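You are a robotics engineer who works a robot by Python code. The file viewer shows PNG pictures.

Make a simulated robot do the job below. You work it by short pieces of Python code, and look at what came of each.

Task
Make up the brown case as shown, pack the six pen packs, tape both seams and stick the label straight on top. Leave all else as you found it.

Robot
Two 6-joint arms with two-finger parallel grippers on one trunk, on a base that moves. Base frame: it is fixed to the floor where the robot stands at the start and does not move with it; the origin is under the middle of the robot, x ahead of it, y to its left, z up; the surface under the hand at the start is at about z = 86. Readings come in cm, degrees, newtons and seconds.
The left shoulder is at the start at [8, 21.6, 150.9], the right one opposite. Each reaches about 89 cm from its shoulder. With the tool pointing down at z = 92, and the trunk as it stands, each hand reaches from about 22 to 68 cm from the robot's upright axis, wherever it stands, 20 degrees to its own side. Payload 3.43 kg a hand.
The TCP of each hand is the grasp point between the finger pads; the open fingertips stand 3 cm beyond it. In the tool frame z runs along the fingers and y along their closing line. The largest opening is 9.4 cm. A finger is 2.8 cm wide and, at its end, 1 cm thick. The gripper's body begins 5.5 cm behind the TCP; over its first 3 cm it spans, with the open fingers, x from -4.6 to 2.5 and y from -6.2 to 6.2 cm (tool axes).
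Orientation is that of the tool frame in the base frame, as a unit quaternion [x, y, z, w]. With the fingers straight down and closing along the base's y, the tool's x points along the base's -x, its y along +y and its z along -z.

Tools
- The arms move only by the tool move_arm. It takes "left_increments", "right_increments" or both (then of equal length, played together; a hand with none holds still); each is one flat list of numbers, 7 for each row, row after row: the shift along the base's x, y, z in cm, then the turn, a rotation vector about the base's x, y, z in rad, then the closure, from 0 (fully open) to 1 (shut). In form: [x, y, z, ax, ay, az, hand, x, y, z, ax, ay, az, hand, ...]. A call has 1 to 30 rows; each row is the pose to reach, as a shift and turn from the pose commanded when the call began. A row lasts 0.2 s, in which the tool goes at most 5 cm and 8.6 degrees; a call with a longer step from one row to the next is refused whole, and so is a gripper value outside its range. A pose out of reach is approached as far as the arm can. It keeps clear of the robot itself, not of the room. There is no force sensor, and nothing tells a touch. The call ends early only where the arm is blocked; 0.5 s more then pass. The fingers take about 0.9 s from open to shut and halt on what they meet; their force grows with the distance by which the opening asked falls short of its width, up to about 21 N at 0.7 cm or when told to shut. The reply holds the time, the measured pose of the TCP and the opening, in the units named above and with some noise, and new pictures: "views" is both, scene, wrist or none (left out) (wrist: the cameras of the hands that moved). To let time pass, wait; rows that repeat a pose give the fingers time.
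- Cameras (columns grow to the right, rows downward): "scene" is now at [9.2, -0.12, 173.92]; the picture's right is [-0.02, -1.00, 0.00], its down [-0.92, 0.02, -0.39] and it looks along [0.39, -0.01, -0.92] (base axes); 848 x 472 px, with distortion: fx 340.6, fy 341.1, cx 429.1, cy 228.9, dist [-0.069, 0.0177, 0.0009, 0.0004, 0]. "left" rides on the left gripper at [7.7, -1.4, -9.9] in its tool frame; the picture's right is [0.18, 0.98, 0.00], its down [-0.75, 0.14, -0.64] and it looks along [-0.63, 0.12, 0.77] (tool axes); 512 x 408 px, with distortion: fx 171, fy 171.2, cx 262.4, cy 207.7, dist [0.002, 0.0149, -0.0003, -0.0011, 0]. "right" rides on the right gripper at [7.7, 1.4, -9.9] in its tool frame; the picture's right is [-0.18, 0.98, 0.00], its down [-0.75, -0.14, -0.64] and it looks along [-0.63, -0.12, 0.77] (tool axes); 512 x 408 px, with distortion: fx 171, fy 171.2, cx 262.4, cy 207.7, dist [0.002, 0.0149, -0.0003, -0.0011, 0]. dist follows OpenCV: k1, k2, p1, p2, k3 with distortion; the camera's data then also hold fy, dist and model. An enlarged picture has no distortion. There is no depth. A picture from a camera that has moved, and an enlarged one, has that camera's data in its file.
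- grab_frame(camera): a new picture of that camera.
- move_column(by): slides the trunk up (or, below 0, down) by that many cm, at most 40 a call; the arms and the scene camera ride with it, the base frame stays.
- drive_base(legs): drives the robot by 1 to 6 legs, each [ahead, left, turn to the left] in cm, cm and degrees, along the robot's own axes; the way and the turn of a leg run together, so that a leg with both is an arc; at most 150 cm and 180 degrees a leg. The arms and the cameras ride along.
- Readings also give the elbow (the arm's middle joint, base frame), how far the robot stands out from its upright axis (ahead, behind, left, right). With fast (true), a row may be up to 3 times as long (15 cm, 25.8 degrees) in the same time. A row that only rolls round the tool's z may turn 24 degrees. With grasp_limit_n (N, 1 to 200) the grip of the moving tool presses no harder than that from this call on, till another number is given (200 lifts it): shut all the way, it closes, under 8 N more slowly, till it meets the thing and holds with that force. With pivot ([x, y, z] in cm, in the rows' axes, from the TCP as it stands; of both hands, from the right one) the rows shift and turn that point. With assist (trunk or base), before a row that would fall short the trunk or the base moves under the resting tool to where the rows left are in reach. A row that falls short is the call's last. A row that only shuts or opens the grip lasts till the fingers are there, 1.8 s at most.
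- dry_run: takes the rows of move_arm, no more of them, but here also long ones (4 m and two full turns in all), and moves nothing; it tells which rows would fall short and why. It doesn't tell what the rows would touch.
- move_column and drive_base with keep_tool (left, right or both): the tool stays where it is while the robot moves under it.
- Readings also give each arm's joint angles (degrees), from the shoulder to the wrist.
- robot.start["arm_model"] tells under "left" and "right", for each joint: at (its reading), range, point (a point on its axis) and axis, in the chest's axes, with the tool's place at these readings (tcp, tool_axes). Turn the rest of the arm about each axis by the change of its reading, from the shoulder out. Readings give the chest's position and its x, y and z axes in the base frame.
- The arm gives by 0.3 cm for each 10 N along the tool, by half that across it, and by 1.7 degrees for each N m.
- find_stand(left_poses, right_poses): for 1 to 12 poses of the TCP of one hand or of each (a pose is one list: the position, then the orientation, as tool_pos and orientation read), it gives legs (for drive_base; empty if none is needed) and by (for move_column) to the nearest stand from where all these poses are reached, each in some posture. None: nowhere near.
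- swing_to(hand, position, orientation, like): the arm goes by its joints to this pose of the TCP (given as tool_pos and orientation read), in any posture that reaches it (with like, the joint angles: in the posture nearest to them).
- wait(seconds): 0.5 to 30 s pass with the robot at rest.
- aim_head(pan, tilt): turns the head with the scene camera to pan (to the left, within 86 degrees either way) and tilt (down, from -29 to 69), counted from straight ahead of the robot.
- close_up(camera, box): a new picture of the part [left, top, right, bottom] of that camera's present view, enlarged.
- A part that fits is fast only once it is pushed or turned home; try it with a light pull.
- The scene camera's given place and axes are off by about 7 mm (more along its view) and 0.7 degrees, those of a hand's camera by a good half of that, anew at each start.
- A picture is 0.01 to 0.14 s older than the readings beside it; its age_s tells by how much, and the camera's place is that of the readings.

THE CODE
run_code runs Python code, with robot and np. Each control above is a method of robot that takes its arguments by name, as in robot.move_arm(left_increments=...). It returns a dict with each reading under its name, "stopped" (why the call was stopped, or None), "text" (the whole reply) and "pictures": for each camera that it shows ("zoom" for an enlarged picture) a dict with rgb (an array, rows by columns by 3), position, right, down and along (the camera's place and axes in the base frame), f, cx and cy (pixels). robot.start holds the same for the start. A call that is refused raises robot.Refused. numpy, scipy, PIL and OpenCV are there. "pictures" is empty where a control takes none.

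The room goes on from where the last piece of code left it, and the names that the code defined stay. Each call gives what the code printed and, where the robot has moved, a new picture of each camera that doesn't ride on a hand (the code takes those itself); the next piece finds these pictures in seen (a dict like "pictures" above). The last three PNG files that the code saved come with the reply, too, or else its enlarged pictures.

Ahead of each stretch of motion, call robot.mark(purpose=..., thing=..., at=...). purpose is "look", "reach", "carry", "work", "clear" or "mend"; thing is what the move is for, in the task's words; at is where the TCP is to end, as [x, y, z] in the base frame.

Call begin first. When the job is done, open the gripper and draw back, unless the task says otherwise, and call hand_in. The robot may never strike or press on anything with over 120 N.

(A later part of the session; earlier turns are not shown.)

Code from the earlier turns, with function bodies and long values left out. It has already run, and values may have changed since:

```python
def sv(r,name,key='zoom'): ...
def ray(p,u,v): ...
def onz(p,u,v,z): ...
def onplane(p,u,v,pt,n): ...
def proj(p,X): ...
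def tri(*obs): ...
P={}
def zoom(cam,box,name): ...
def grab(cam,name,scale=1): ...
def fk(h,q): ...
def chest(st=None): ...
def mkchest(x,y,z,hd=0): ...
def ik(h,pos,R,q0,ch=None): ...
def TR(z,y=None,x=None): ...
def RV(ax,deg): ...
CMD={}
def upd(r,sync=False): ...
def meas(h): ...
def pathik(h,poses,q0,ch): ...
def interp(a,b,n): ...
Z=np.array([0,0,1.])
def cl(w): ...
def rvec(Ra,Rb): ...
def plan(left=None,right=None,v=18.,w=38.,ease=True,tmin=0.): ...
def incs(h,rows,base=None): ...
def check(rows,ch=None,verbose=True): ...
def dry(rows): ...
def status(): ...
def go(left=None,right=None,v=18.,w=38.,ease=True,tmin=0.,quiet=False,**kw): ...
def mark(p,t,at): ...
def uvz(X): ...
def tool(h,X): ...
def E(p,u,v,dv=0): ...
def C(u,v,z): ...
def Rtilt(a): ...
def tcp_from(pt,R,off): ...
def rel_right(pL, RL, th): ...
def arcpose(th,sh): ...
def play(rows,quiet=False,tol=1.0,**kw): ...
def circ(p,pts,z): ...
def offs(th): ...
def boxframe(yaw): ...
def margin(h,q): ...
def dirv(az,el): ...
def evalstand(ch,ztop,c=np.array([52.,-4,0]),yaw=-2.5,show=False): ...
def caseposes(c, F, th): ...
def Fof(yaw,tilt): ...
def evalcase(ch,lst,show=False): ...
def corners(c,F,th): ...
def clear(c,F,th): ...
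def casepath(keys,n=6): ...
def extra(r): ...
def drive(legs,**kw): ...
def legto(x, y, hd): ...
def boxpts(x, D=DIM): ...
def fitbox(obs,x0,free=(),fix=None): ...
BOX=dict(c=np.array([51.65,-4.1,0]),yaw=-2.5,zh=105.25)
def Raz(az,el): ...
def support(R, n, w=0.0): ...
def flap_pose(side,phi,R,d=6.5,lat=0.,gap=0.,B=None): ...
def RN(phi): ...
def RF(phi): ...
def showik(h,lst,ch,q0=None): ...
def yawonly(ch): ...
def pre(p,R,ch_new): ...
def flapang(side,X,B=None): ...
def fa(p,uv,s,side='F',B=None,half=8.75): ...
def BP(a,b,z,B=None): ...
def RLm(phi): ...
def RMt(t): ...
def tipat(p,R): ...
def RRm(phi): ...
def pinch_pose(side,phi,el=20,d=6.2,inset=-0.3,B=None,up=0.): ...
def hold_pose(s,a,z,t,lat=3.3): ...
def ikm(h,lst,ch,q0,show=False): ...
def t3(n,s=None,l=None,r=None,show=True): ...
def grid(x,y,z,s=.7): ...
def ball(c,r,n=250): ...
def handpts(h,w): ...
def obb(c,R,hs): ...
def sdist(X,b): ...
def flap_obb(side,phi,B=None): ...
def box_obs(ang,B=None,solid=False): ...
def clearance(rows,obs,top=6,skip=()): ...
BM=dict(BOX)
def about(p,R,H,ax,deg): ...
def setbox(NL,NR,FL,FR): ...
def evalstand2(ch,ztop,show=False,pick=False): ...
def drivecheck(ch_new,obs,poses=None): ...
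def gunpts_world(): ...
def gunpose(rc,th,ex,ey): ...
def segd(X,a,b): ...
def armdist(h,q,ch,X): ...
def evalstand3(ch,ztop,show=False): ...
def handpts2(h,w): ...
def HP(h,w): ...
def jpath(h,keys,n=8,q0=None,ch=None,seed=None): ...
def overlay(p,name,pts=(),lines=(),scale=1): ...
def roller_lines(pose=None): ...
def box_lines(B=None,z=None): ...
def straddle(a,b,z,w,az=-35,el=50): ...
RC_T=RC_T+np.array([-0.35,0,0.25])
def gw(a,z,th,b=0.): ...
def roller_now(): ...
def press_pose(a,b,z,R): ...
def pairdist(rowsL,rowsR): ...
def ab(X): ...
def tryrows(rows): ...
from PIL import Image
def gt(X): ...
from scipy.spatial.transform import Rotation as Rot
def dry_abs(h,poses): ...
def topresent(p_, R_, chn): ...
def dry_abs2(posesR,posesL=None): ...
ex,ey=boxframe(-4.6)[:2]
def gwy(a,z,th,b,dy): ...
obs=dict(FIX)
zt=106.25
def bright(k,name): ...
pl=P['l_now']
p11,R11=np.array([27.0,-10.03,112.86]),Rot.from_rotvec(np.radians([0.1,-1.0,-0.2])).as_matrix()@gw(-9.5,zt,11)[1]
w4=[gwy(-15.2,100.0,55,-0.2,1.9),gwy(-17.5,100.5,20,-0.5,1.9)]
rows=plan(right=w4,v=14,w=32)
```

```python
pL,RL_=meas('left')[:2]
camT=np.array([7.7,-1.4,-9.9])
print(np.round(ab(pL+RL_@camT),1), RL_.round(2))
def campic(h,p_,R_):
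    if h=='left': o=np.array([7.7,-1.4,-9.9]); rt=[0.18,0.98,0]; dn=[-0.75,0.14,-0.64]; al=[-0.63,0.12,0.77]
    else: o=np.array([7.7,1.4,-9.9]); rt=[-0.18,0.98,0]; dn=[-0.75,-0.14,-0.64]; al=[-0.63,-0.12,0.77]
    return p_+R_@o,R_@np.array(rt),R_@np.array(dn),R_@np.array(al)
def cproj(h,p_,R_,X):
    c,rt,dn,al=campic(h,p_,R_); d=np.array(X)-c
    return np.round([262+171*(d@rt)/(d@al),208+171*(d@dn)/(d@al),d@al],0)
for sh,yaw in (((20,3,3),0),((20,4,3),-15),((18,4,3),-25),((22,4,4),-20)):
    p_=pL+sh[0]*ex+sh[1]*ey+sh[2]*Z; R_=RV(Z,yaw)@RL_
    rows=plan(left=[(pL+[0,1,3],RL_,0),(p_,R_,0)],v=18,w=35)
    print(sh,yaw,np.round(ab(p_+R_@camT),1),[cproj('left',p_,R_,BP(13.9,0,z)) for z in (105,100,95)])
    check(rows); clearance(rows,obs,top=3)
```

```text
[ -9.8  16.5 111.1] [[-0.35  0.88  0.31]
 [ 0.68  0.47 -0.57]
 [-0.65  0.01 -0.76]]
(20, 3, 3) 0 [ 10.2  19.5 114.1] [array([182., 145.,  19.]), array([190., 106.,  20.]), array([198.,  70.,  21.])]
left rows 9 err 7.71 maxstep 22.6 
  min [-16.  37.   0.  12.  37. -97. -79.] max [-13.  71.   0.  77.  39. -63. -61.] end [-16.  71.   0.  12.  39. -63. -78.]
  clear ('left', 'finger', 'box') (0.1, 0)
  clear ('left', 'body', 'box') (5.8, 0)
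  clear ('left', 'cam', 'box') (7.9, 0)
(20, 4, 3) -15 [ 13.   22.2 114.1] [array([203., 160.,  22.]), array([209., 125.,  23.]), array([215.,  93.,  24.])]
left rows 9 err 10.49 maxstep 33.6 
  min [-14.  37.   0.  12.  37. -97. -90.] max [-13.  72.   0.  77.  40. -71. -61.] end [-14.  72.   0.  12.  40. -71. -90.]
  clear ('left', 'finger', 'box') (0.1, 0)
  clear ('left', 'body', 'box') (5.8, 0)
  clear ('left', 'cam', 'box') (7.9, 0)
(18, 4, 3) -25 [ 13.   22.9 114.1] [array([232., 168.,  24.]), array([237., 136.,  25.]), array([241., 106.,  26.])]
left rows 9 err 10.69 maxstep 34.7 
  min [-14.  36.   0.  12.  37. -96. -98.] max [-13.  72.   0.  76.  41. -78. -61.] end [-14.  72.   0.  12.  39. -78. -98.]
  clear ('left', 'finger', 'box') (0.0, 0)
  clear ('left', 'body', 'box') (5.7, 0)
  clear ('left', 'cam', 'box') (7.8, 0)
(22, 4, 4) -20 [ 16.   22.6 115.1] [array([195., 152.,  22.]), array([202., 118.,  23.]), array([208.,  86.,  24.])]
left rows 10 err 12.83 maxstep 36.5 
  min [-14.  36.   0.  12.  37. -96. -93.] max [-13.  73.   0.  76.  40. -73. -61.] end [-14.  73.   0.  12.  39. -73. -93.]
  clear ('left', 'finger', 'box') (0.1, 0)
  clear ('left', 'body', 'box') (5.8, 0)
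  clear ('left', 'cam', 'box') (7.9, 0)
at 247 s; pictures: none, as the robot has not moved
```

```python
zb=P['zb']
W={k:onz(zb,*v,105.4) for k,v in {'FL':(361,28),'FR':(568,64),'NL':(263,263),'NR':(516,317),'tFL':(437,37),'tFR':(491,46),'tNL':(353,289),'tNR':(418,302)}.items()}
for k,v in W.items(): print(k,v.round(2), np.round(ab(v),2))
d=(W['tFL']+W['tFR']-W['tNL']-W['tNR']); yw=np.degrees(np.arctan2(d[1],d[0])); c=(W['FL']+W['FR']+W['NL']+W['NR'])/4
print('yaw',yw,c)
BOX['c']=np.array([c[0],c[1]+0.36,0.]); BOX['yaw']=yw; BM['c']=BOX['c'].copy(); BM['yaw']=yw
ex,ey=boxframe(yw)[:2]
print(roller_now())
w5=[gw(-17,106,32),gw(-13,108.5,42),gw(-7.5,108,50),gw(-7,106.2,50),gw(-12.6,106.15,42),gw(-13.4,105.9,20),gw(-13.95,105.4,-5),gw(-14.15,104.6,-28),gw(-14.05,102.5,-32),gw(-13.95,99.6,-32)]
rows=plan(right=w5,v=10,w=36); check(rows); print(len(rows['right']))
obs['box']=obb(BP(0,0,95.7),np.c_[ex,ey,Z],np.array([13.3,9.35,9.7]))
clearance(rows,obs,top=5)
print(dry_abs2([(r_[0],r_[1]) for r_ in rows['right'][::2]][:30]))
```

```text
FL [ 68.47  -1.23 105.4 ] [ 13.23   9.66 105.4 ]
FR [ 67.76 -19.66 105.4 ] [ 14.01  -8.76 105.4 ]
NL [ 42.75  -0.02 105.4 ] [-12.5   8.8 105.4]
NR [ 42.04 -18.76 105.4 ] [-11.7   -9.93 105.4 ]
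tFL [ 68.72  -8.04 105.4 ] [ 14.04   2.9  105.4 ]
tFR [ 68.58 -12.85 105.4 ] [ 14.28  -1.91 105.4 ]
tNL [ 41.93  -6.99 105.4 ] [-12.75   1.79 105.4 ]
tNR [ 41.83 -11.77 105.4 ] [-12.48  -2.98 105.4 ]
yaw -2.271829428411411 [ 55.25  -9.92 105.4 ]
[-18.41  -0.23 100.4 ]
right rows 36 err 0.0 maxstep 9.8 
  min [-13. -35.   0.  88.  77. -77. -60.] max [  8.  -1.   0. 140. 103. -53.  89.] end [ -6. -22.   0.  88. 103. -63. -60.]
36
  clear ('right', 'roller', 'box') (-0.6, 25)
  clear ('right', 'roll', 'box') (6.9, 25)
  clear ('right', 'body', 'table') (7.7, 35)
  clear ('right', 'wrist', 'table') (8.3, 35)
  clear ('right', 'roll', 'table') (9.1, 35)
every row is in reach
at 247 s; pictures: scene
```

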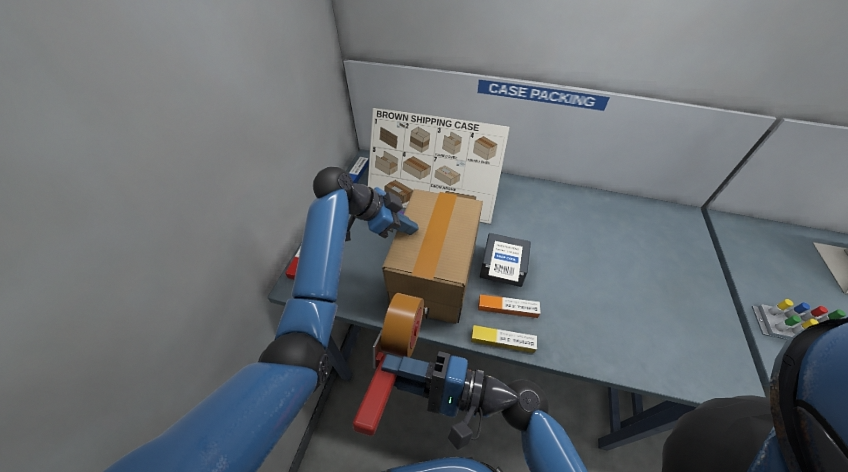

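```python
Lp=(CMD['left'][0]+np.array([0,0,-0.25]),CMD['left'][1],0)
w5=[gw(-17,106,32,0.2),gw(-13,108.5,42,0.2),gw(-7.5,108,50,0.2),gw(-7,106.15,50,0.2)+(0.5,)]
mark('mend','tape on the bottom seam',gw(-13.45,99.6,-32)[0])
rows=plan(left=[Lp],right=w5,v=16,w=36); play(rows); print(roller_now())
w6=[gw(-12.3,106.1,42,0.2)+(1.0,),gw(-13.1,105.85,20,0.2),gw(-13.6,105.35,-5,0.2),gw(-13.75,104.6,-28,0.2),gw(-13.6,102.5,-32,0.2)+(0.6,),gw(-13.45,99.6,-32,0.2)+(0.9,)]
rows=plan(right=w6,v=10,w=34); print(len(rows['right'])); play(rows); print(roller_now())
z1=zoom('scene',[398,266,452,308],'z_nw'); bright('z_nw','b1')
z2=zoom('left',[0,0,160,200],'z_nl')
zb=zoom('scene',[370,180,500,335],'zb')
Image.open('b1.png').save('b1.png')
```

```text
left [ 53.05  -2.74 108.53] err [-0.08  0.01  0.52] rot [-0.2 -0.5 -0.1] w 0.01 q [-13.8, 36.0, 0.0, 74.3, 37.5, -92.7, -62.7]
right [ 38.33 -11.13 122.71] err [-0.22 -0.35  0.39] rot [ 0.3 -1.1  0.1] w 2.18 q [7.9, -1.9, 0.0, 126.9, 80.9, -76.7, 85.0]
t 249.9 chest [-7.77, -21.81, 143.7] stopped None
[ -6.9   -0.06 106.74]
27
left [ 53.19  -2.79 108.56] err [ 0.06 -0.04  0.55] rot [-0.1 -0.8  0. ] w 0.01 q [-13.8, 36.0, 0.0, 74.2, 37.5, -92.3, -62.8]
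right [ 23.84 -10.64  92.18] err [-0.56 -0.42 -0.12] rot [-0.3 -1.4  0.7] w 2.18 q [-5.0, -22.0, 0.0, 87.9, 102.2, -64.2, -60.1]
t 255.7 chest [-7.78, -21.8, 143.7] stopped None
[-14.19  -0.01  99.88]
at 256 s; pictures: scene, z_nl.png, zb.png, b1.png
```

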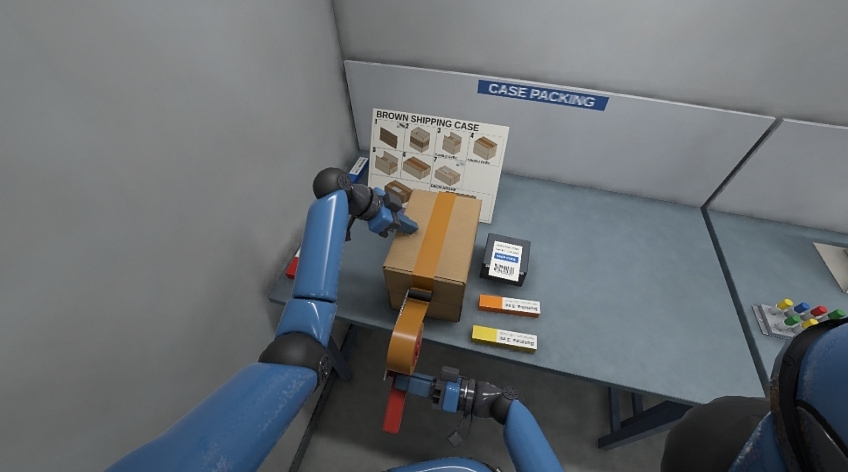

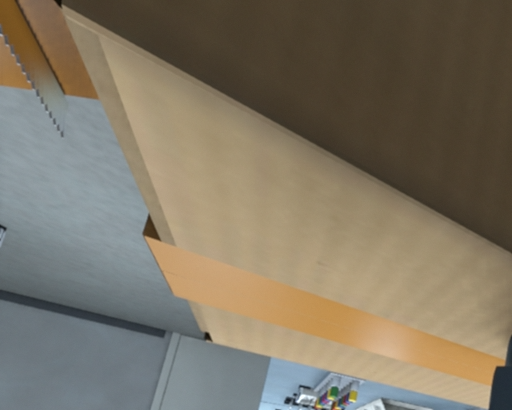

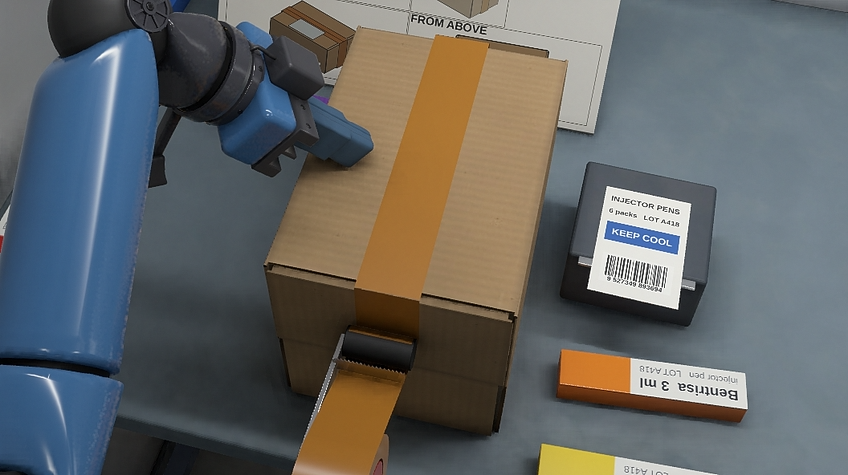

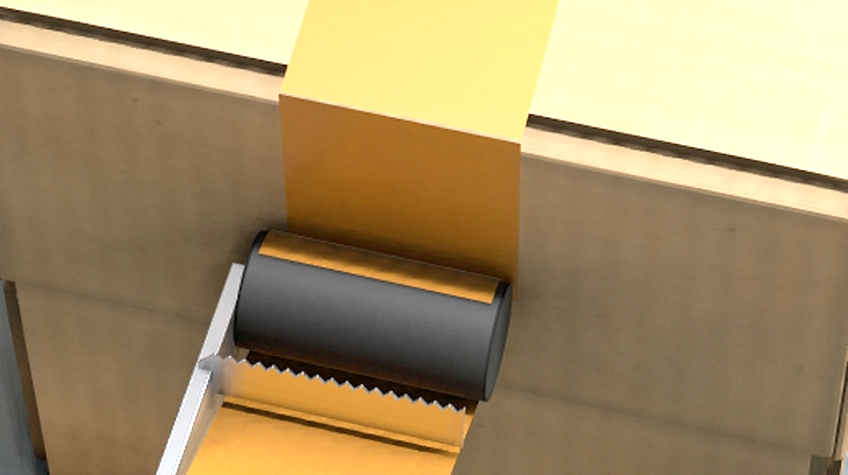

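```python
w7=[gw(-13.45,98.9,-32,0.2)+(0.4,),gw(-14.0,99.1,-10,0.2),gw(-14.1,99.5,25,0.2),gw(-14.1,99.8,58,0.2)]
rows=plan(right=w7,v=16,w=38); check(rows); dry(rows); print(len(rows['right']))
mark('work','tape on the bottom seam',w7[-1][0])
play(rows); print(roller_now())
z1=zoom('scene',[408,266,452,308],'z_nw'); bright('z_nw','b1')
z2=zoom('left',[0,0,160,200],'z_nl')
Image.open('b1.png').save('b1.png')
```

```text
right rows 16 err 0.0 maxstep 12.8 
  min [ -9. -28.   0.  85.  82. -72. -60.] max [  5. -12.   0. 126. 104. -58.  83.] end [  5. -12.   0. 126.  82. -72.  83.]
every row is in reach
16
left [ 53.27  -2.78 108.55] err [ 0.14 -0.03  0.54] rot [-0.1 -0.8  0. ] w 0.01 q [-13.8, 36.0, 0.0, 74.3, 37.5, -92.5, -62.8]
right [ 33.68 -10.85 117.37] err [-0.12 -0.26  0.21] rot [0.1 0.  0.2] w 2.18 q [5.1, -12.5, 0.0, 127.0, 82.0, -72.9, 83.7]
t 259.3 chest [-7.53, -21.84, 143.67] stopped None
[-14.22  -0.02 100.01]
at 259 s; pictures: scene, z_nw.png, z_nl.png, b1.png
```

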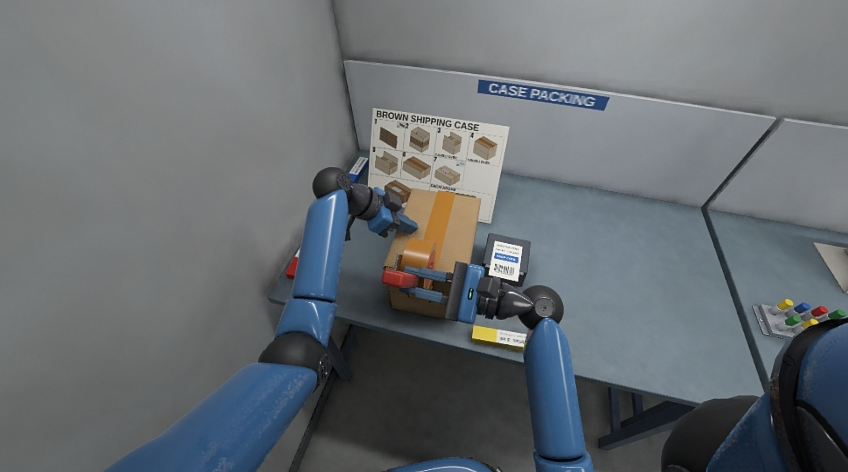

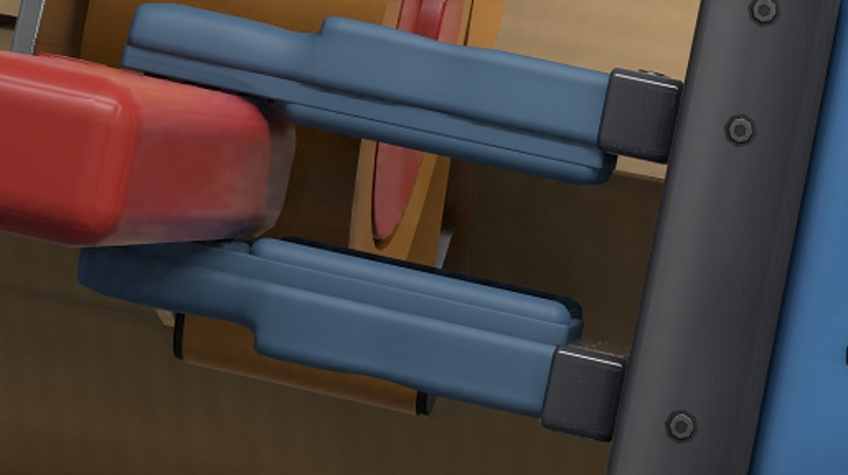

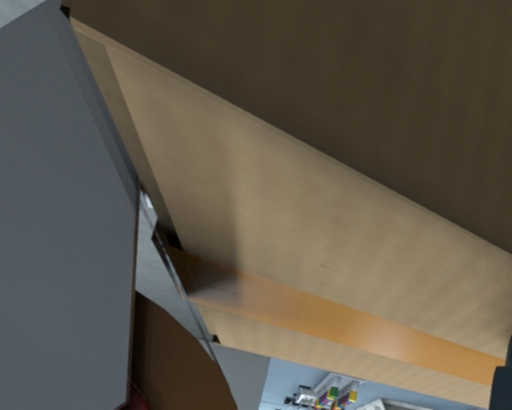

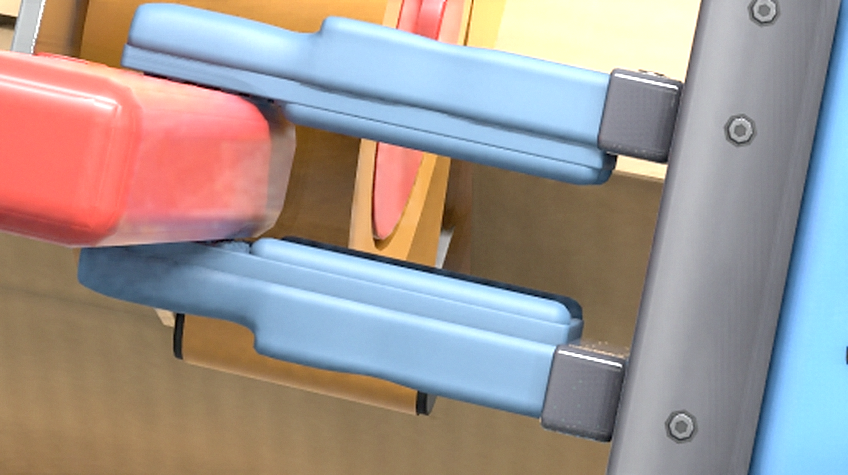

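```python
rows=plan(right=[gw(-14.1,99.9,65,0.2)+(0.6,)],v=16,w=20); play(rows); print(roller_now())
z1=zoom('scene',[420,280,442,308],'z_a'); bright('z_a','b2')
rows=plan(right=[gw(-15.3,100.0,52,0.2),gw(-17.5,100.2,22,0)],v=14,w=34)
mark('clear','tape gun',gw(-17.5,100.2,22,0)[0])
play(rows); print(roller_now())
z1=zoom('scene',[398,266,452,316],'z_nw'); bright('z_nw','b1')
z2=zoom('left',[0,0,160,200],'z_nl')
Image.open('b2.png').save('b2.png');Image.open('b1.png').save('b1.png')
```

```text
left [ 53.25  -2.79 108.55] err [ 0.12 -0.04  0.54] rot [ 0.1 -0.9  0.2] w 0.01 q [-13.8, 36.0, 0.0, 74.2, 37.5, -92.2, -62.9]
right [ 35.65 -11.01 118.28] err [-0.32 -0.34  0.26] rot [0.2 0.8 0.8] w 2.18 q [6.6, -8.7, 0.0, 125.4, 82.4, -75.0, 93.5]
t 260.5 chest [-7.8, -21.85, 143.61] stopped None
[-14.69  -0.03 100.1 ]
left [ 53.26  -2.78 108.55] err [ 0.13 -0.03  0.54] rot [-0.1 -0.7 -0.1] w 0.01 q [-13.8, 36.1, 0.0, 74.3, 37.5, -92.5, -62.8]
right [ 21.43 -10.61 110.05] err [-0.16 -0.31  0.1 ] rot [0.1 0.2 0.1] w 2.18 q [-9.5, -33.6, 0.0, 127.6, 87.4, -56.7, 27.2]
t 262.7 chest [-7.46, -21.77, 143.52] stopped None
[-17.68  -0.27 100.25]
at 263 s; pictures: scene, z_nl.png, b2.png, b1.png
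```

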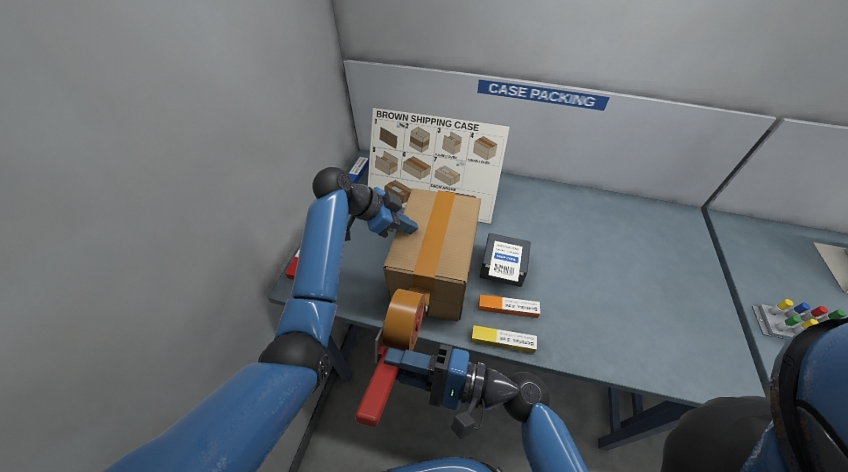

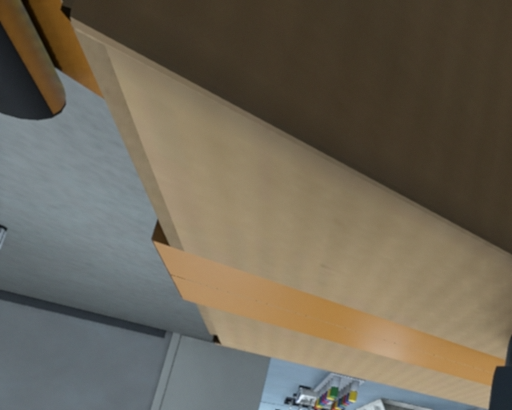

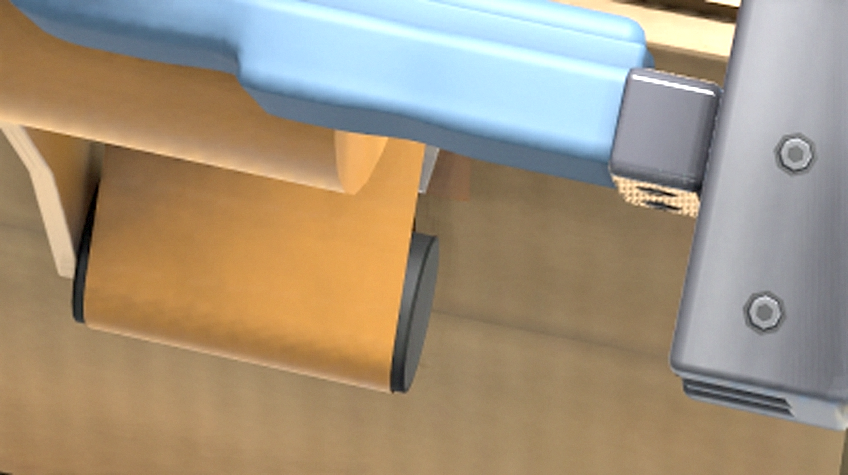

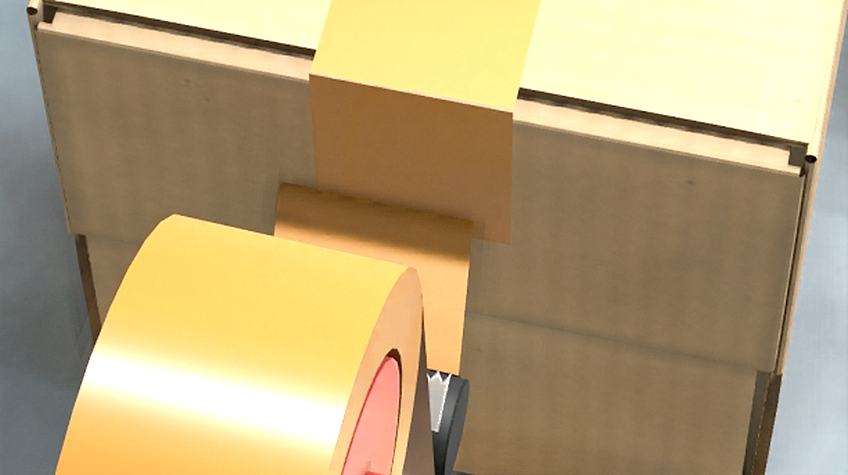

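```python
z_=P['z_nw']
A=onz(z_,310,75,105.45);B=onz(z_,513,110,105.45); print(np.round(ab(A),2),np.round(ab(B),2))
nrm=np.cross(A-B,Z); nrm/=np.linalg.norm(nrm)
for n,uv in (('leg end R',(510,244)),('root L',(280,183)),('root R',(472,222))):
    print(n,np.round(ab(onplane(z_,*uv,A,nrm)),2))
A2=onz(z_,42,34,105.0);B2=onz(z_,800,173,105.0); print(np.round(ab(A2),2),np.round(ab(B2),2),np.degrees(np.arctan2(-(ab(A2)[0]-ab(B2)[0]),ab(A2)[1]-ab(B2)[1])))
```

```text
[-13.18   1.81 105.45] [-12.95  -2.97 105.45]
leg end R [-12.95  -2.97  99.32]
root L [-13.23   2.76 100.3 ]
root R [-13.    -2.02 100.06]
[-13.36   8.34 105.  ] [-12.71  -9.65 105.  ] 2.069264215838599
at 263 s; pictures: none, as the robot has not moved
```

```python
def gwy(a,z,th,b,dy):
    Ry=RV(Z,dy); p_,R_=gunpose(BP(a,b,z),th,Ry@ex,Ry@ey); return (p_,R_,0)
w8=[gwy(-15.2,103.2,-5,0.1,1.5),gwy(-13.5,103.3,-12,0.1,2)+(0.5,),gwy(-13.5,103.3,-12,0.1,2)+(0.2,),gwy(-14.7,103.1,-8,0.1,2),gwy(-14.7,100.0,12,0.1,2)]
rows=plan(right=w8,v=12,w=34); check(rows); dry(rows); print(len(rows['right']))
mark('mend','cutting the tape',w8[-1][0])
play(rows); print(roller_now())
z1=zoom('scene',[398,266,452,316],'z_nw'); bright('z_nw','b1')
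```

```text
right rows 14 err 0.0 maxstep 9.0 
  min [-10. -33.   0. 112.  87. -63. -20.] max [ -5. -29.   0. 127.  94. -56.  25.] end [ -5. -30.   0. 121.  90. -63.  12.]
every row is in reach
14
left [ 53.26  -2.79 108.55] err [ 0.13 -0.04  0.54] rot [-0.1 -0.7 -0.1] w 0.01 q [-13.8, 36.0, 0.0, 74.3, 37.5, -92.5, -62.8]
right [ 22.9  -11.17 106.99] err [-0.11 -0.3   0.18] rot [0.1 0.2 0.1] w 2.18 q [-4.1, -30.3, 0.0, 120.5, 90.0, -63.8, 12.4]
t 266.2 chest [-7.45, -21.76, 143.52] stopped None
[-14.82  -0.16 100.13]
at 266 s; pictures: scene, z_nw.png, b1.png
```

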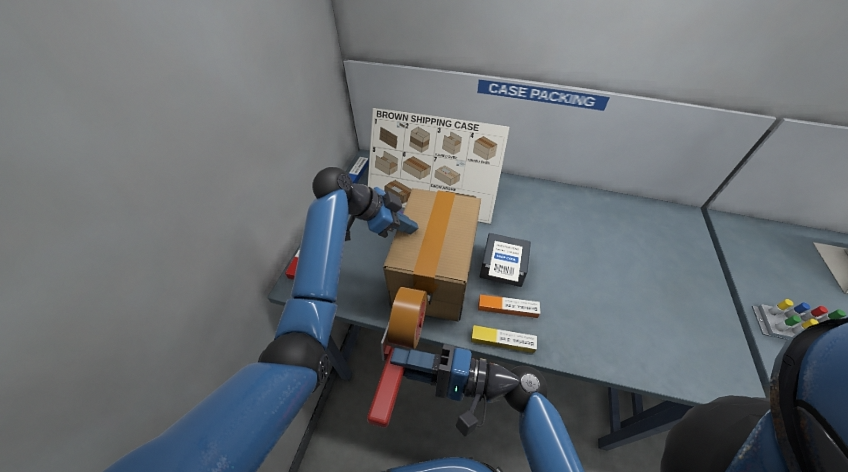

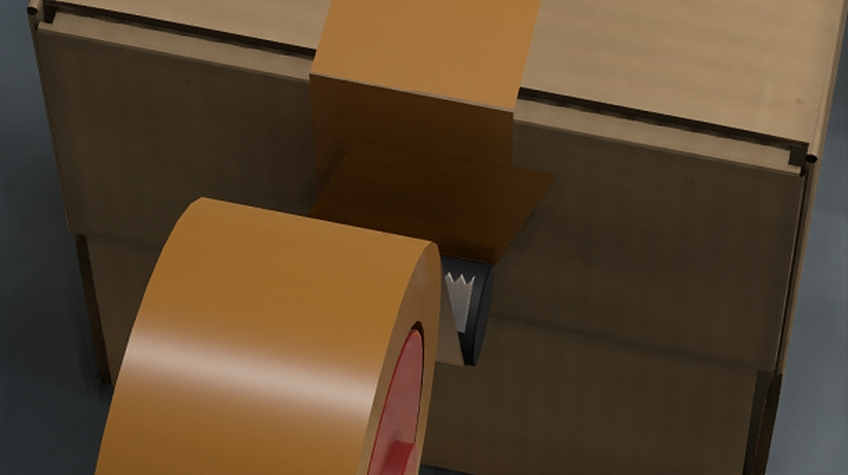

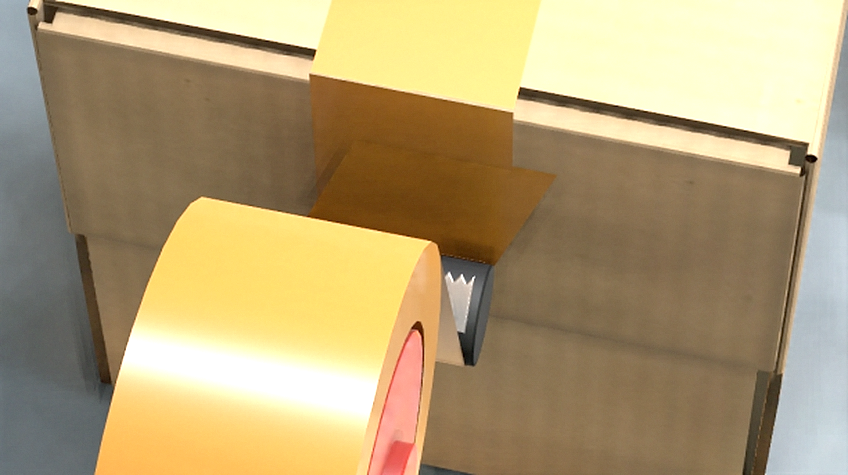

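```python
z_=P['z_nw']
for n,uv in (('root L',(352,141)),('root R',(556,175))):
    print(n,np.round(ab(onplane(z_,*uv,A,nrm)),2))
rows=plan(right=[gwy(-14.45,99.9,40,0.1,2),gwy(-14.35,99.8,60,0.1,2)],v=16,w=32); check(rows); dry(rows)
mark('work','cutting the tape',rows['right'][-1][0])
play(rows); print(roller_now())
z1=zoom('scene',[412,268,444,304],'z_a'); bright('z_a','b2')
z2=zoom('left',[0,0,160,200],'z_nl')
```

```text
root L [-13.14   0.88 102.87]
root R [-12.9   -4.03 102.94]
right rows 10 err 0.0 maxstep 9.9 
  min [ -4. -30.   0. 121.  83. -76.  15.] max [  6. -11.   0. 128.  89. -64.  86.] end [  6. -11.   0. 126.  83. -76.  86.]
every row is in reach
left [ 53.26  -2.79 108.55] err [ 0.13 -0.04  0.54] rot [-0.2 -0.7 -0. ] w 0.01 q [-13.8, 36.0, 0.0, 74.3, 37.5, -92.5, -62.8]
right [ 34.26 -11.18 117.34] err [ 0.04 -0.24 -0.06] rot [ 0.4  0.  -0.4] w 2.18 q [6.4, -11.2, 0.0, 125.9, 83.5, -75.4, 85.4]
t 268.6 chest [-7.45, -21.76, 143.52] stopped None
[-14.3   -0.08  99.75]
at 269 s; pictures: scene, z_a.png, b2.png, z_nl.png
```

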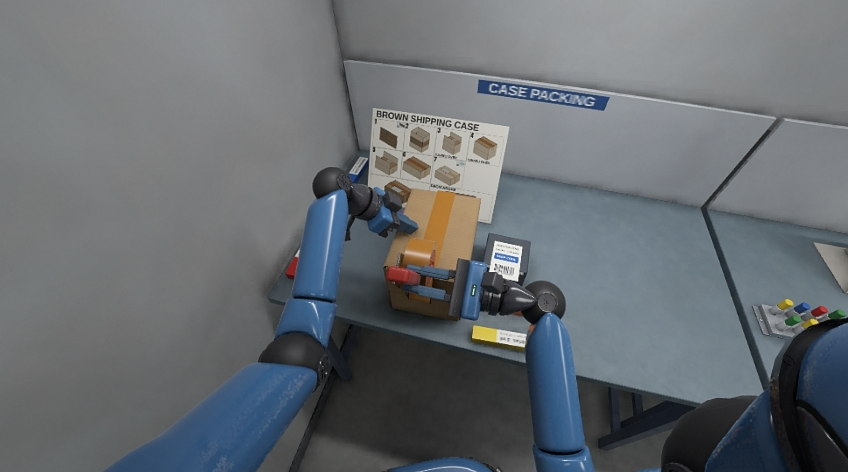

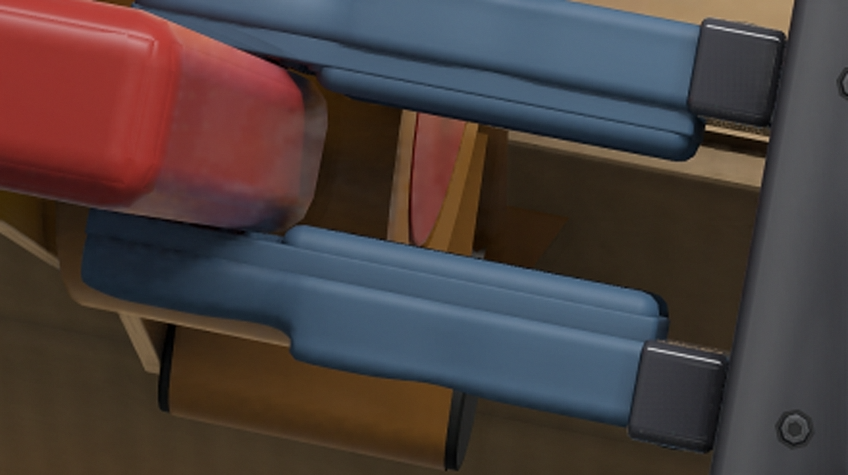

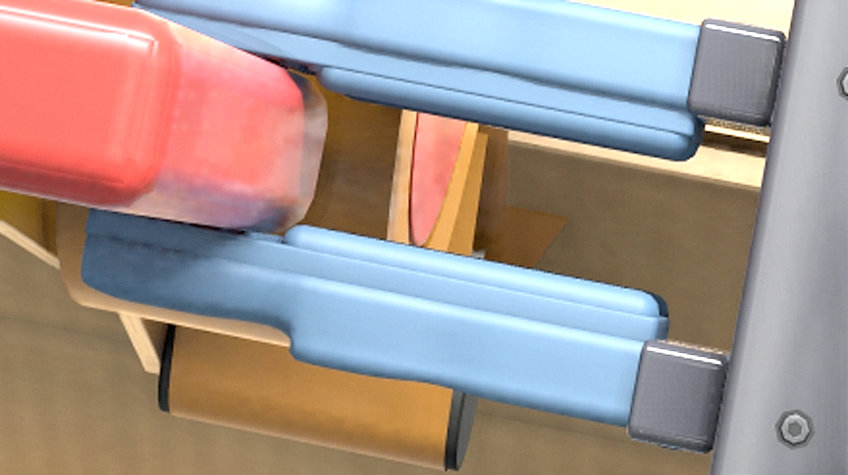

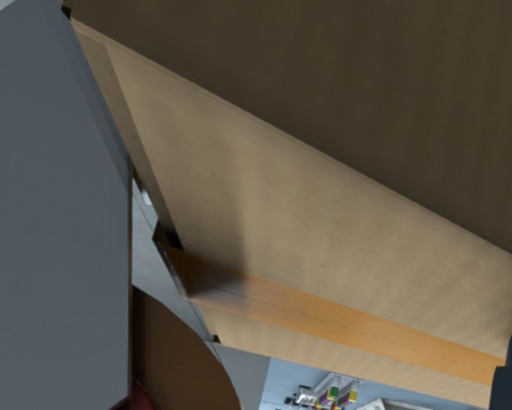

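```python
rows=plan(right=[gwy(-14.25,100.0,68,0.1,2)+(0.8,)],v=16,w=20)
play(rows); print(roller_now())
z1=zoom('scene',[412,268,444,304],'z_a'); bright('z_a','b2')
z2=zoom('left',[0,0,160,200],'z_nl')
```

```text
left [ 53.24  -2.79 108.55] err [ 0.11 -0.04  0.54] rot [-0.  -1.   0.1] w 0.01 q [-13.8, 36.0, 0.0, 74.2, 37.5, -92.2, -62.9]
right [ 36.5  -11.26 118.65] err [-0.34 -0.31  0.29] rot [0.1 0.7 0.2] w 2.19 q [7.9, -6.4, 0.0, 123.8, 83.5, -77.6, 97.0]
t 270.1 chest [-7.66, -21.74, 143.7] stopped None
[-14.82  -0.19 100.24]
at 270 s; pictures: scene, z_a.png, b2.png, z_nl.png
```

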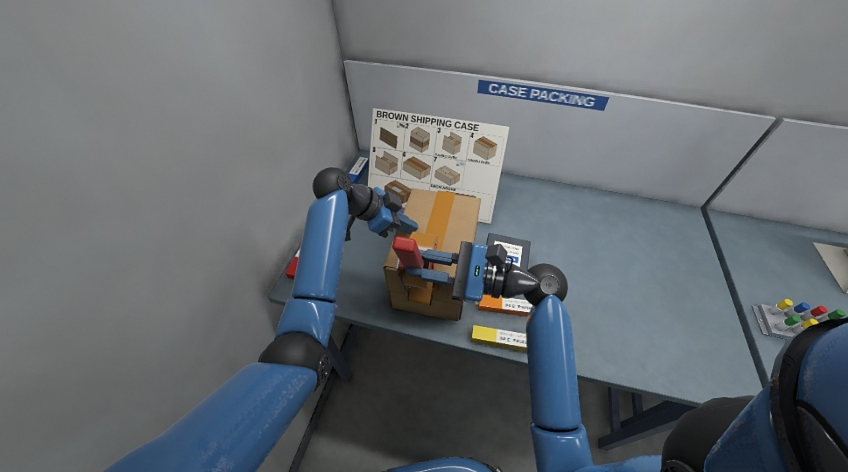

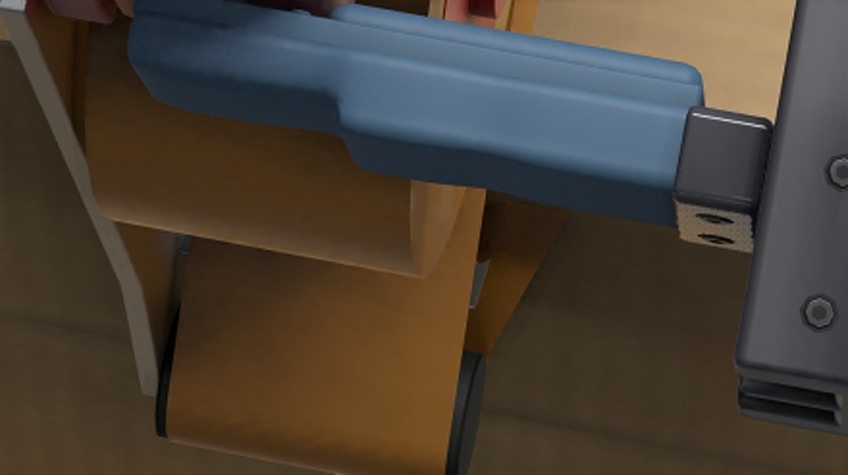

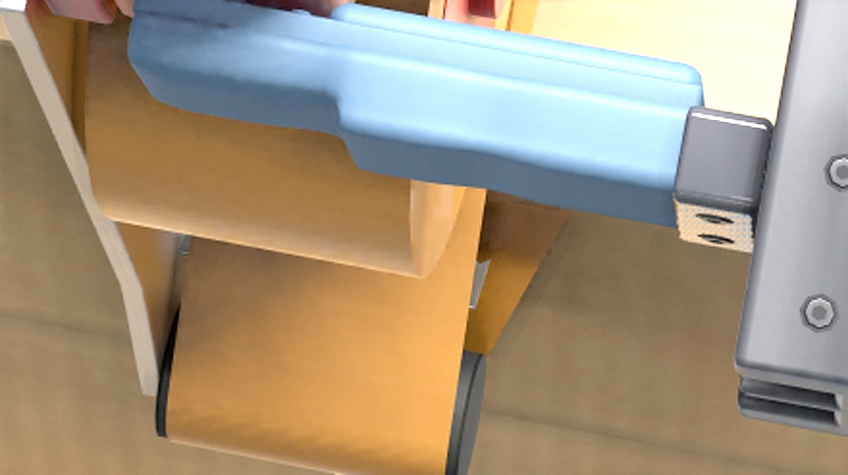

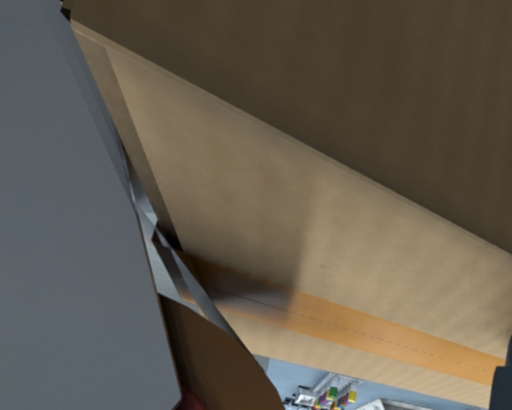

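```python
rows=plan(right=[gwy(-14.5,99.5,60,0.1,2),gwy(-14.45,98.6,56,0.1,2),gwy(-14.35,97.9,56,0.1,2)+(0.4,)],v=8,w=20)
play(rows); print(roller_now())
z1=zoom('scene',[412,268,444,304],'z_a'); bright('z_a','b2')
z2=zoom('left',[0,0,160,200],'z_nl')
```

```text
left [ 53.13  -2.74 108.46] err [0.   0.01 0.45] rot [-0.  -1.   0.1] w 0.01 q [-13.8, 36.0, 0.0, 74.1, 37.4, -92.2, -62.9]
right [ 32.55 -11.21 115.34] err [-0.46 -0.28  0.35] rot [ 0.3 -0.1  0.2] w 2.16 q [5.7, -13.9, 0.0, 124.5, 84.3, -74.8, 77.4]
t 271.7 chest [-7.74, -21.81, 143.62] stopped None
[-14.79  -0.09  98.27]
at 272 s; pictures: scene, z_a.png, b2.png, z_nl.png
```

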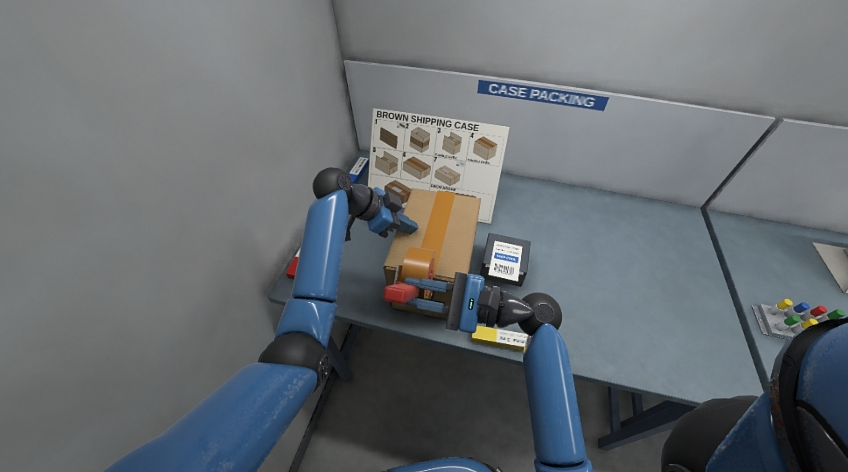

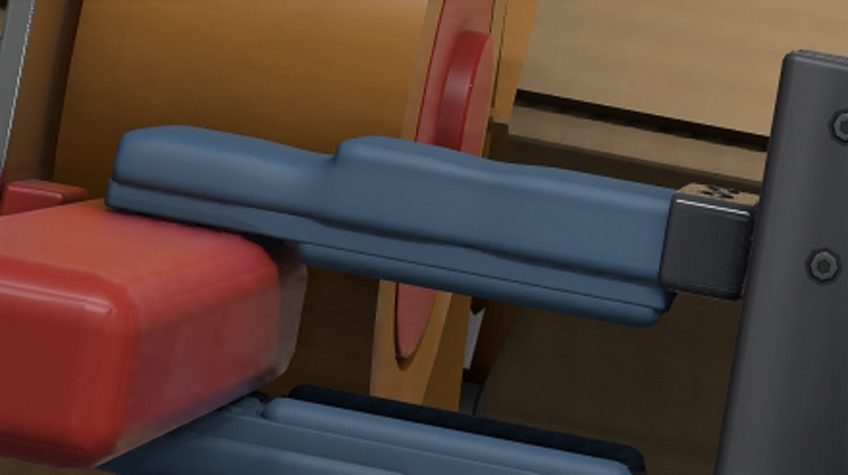

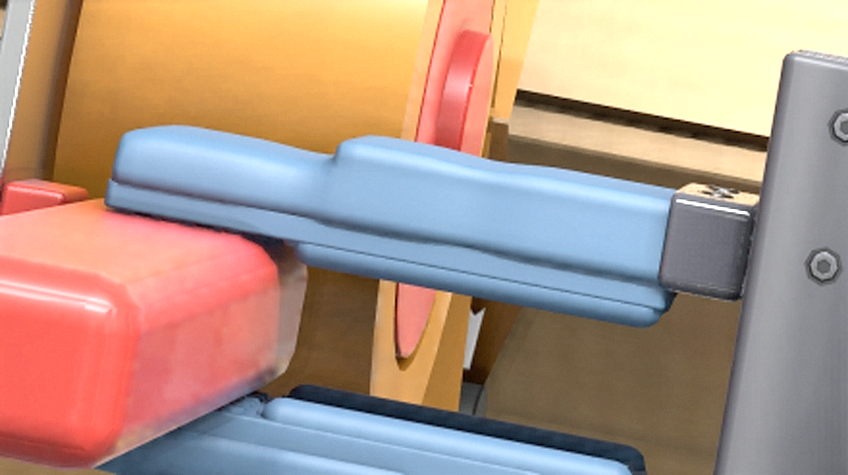

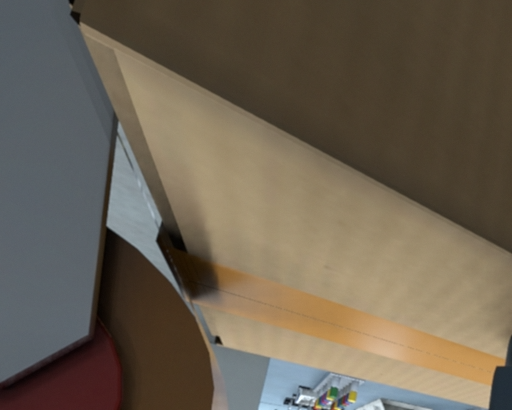

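```python
w9=[gwy(-15.3,100.5,38,0.1,2),gwy(-15.2,104.3,8,0.1,2),gwy(-14.5,105.3,0,0.1,2),gwy(-13.5,104.9,0,0.1,2)+(0.5,),gwy(-13.5,104.9,0,0.1,2)+(0.2,),gwy(-15.2,105.1,3,0.1,2)+(0.6,),gwy(-15.0,102.5,15,0.1,2),gwy(-14.6,99.3,40,0.1,2),gwy(-14.3,99.1,61,0.1,2)]
rows=plan(right=w9,v=14,w=36); check(rows); dry(rows); print(len(rows['right']))
mark('mend','cutting the tape',w9[-1][0])
play(rows); print(roller_now())
z1=zoom('scene',[412,268,444,304],'z_a'); bright('z_a','b2')
z2=zoom('left',[0,0,160,200],'z_nl')
```

```text
right rows 25 err 0.0 maxstep 9.9 
  min [ -6. -32.   0. 122.  83. -76.   3.] max [  6. -10.   0. 129.  89. -62.  86.] end [  6. -10.   0. 124.  83. -76.  86.]
every row is in reach
25
left [ 53.15  -2.74 108.44] err [0.02 0.01 0.43] rot [-0.1 -0.7 -0. ] w 0.01 q [-13.8, 36.0, 0.0, 74.2, 37.5, -92.5, -62.8]
right [ 34.18 -11.03 117.08] err [-0.4  -0.09  0.26] rot [0.2 0.5 0.1] w 2.16 q [6.4, -10.7, 0.0, 125.1, 83.6, -75.8, 86.6]
t 277.2 chest [-7.65, -21.8, 143.57] stopped None
[-14.86   0.05  99.31]
at 277 s; pictures: scene, z_a.png, b2.png, z_nl.png
```

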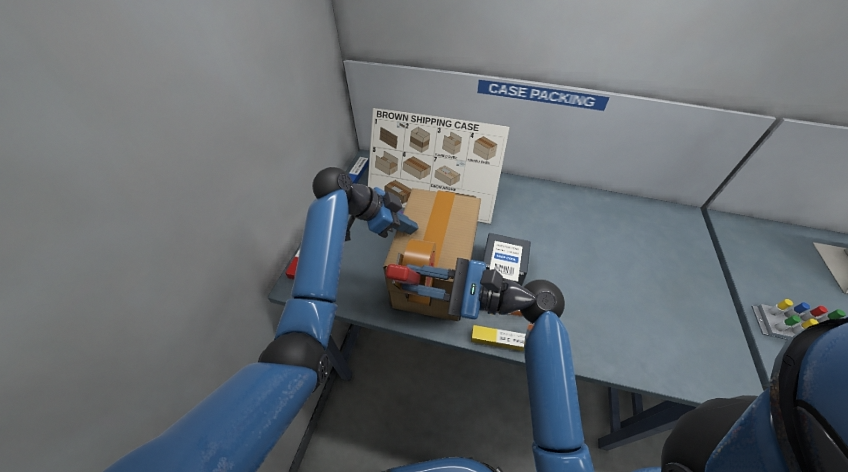

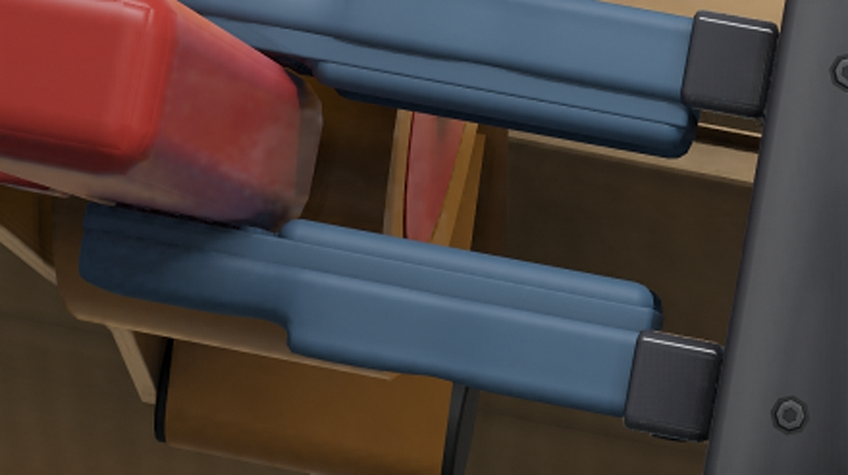

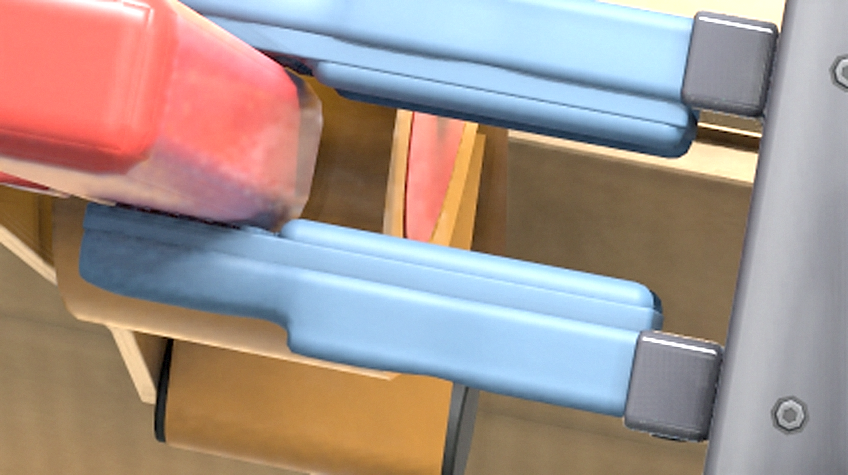

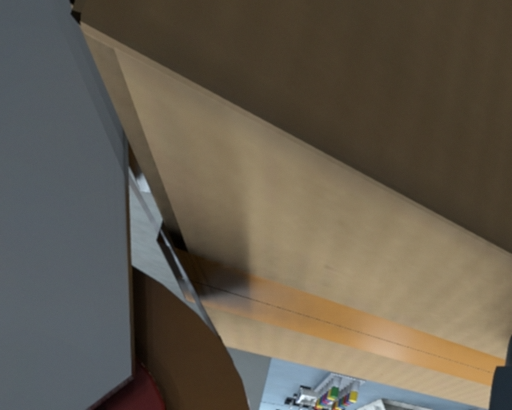

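```python
rows=plan(right=[gwy(-13.85,99.1,61,0.1,2)+(0.5,),gwy(-13.95,99.8,68,0.1,2)+(0.8,)],v=8,w=20)
play(rows); print(roller_now())
z1=zoom('scene',[412,268,444,304],'z_a'); bright('z_a','b2')
z2=zoom('left',[0,0,160,200],'z_nl')
```

```text
left [ 53.13  -2.75 108.44] err [0.   0.   0.43] rot [-0.1 -0.9  0. ] w 0.01 q [-13.8, 36.0, 0.0, 74.2, 37.5, -92.3, -62.9]
right [ 36.76 -11.2  118.51] err [-0.38 -0.23  0.35] rot [0.3 0.9 0. ] w 2.37 q [7.8, -6.1, 0.0, 123.0, 83.7, -77.2, 96.7]
t 279.2 chest [-7.62, -21.86, 143.5] stopped None
[-14.6   -0.05 100.1 ]
at 279 s; pictures: scene, z_a.png, b2.png, z_nl.png
```

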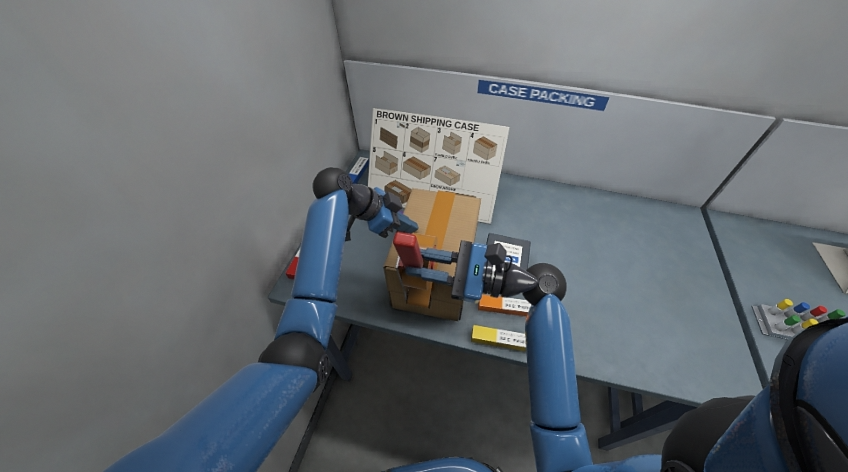

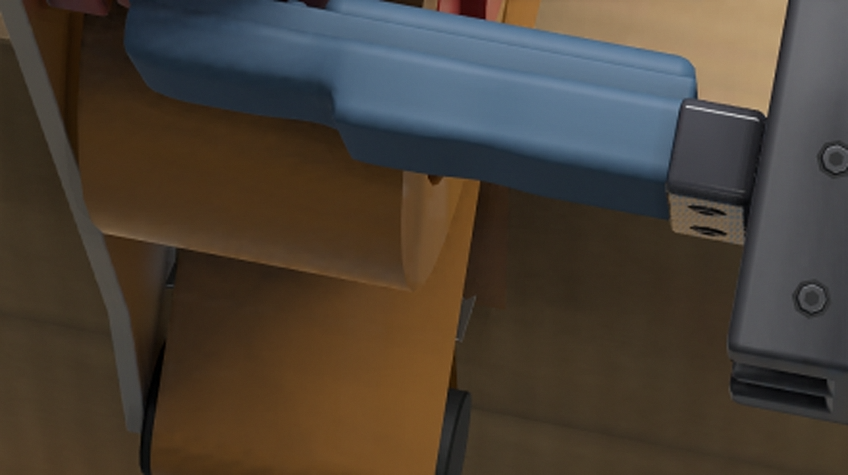

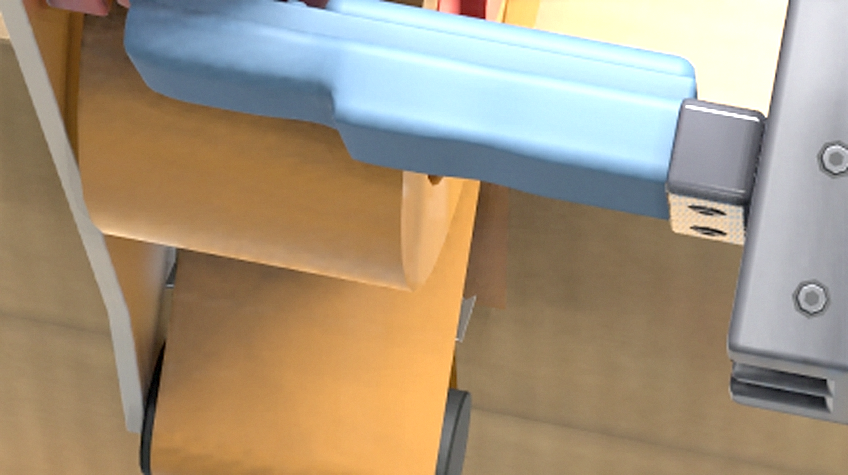

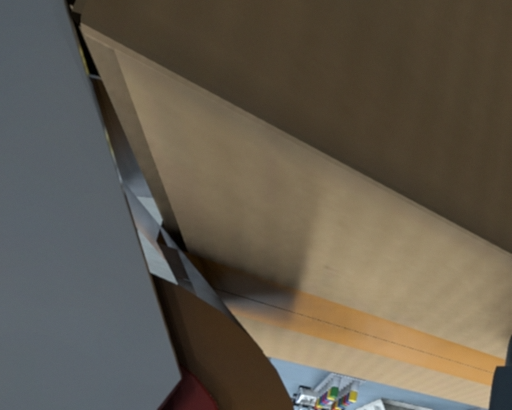

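```python
rows=plan(right=[gwy(-15.3,100.0,54,0.1,2),gwy(-17.5,100.2,24,0,2)],v=14,w=34)
mark('clear','tape gun',rows['right'][-1][0])
play(rows); print(roller_now())
z1=zoom('scene',[398,266,452,316],'z_nw'); bright('z_nw','b1')
z2=zoom('left',[0,0,160,200],'z_nl')
zb=zoom('scene',[370,180,500,335],'zb')
Image.open('b1.png').save('b1.png')
```

```text
left [ 53.15  -2.75 108.44] err [0.02 0.   0.43] rot [ 0.1 -0.5  0.2] w 0.01 q [-13.8, 36.0, 0.0, 74.2, 37.5, -92.6, -62.7]
right [ 22.02 -11.19 110.64] err [ 0.02 -0.32  0.13] rot [0.1 0.3 0. ] w 2.15 q [-5.4, -32.3, 0.0, 128.1, 87.1, -62.8, 30.7]
t 281.9 chest [-7.53, -21.83, 143.61] stopped None
[-17.52  -0.3  100.26]
at 282 s; pictures: scene, z_nl.png, zb.png, b1.png
```

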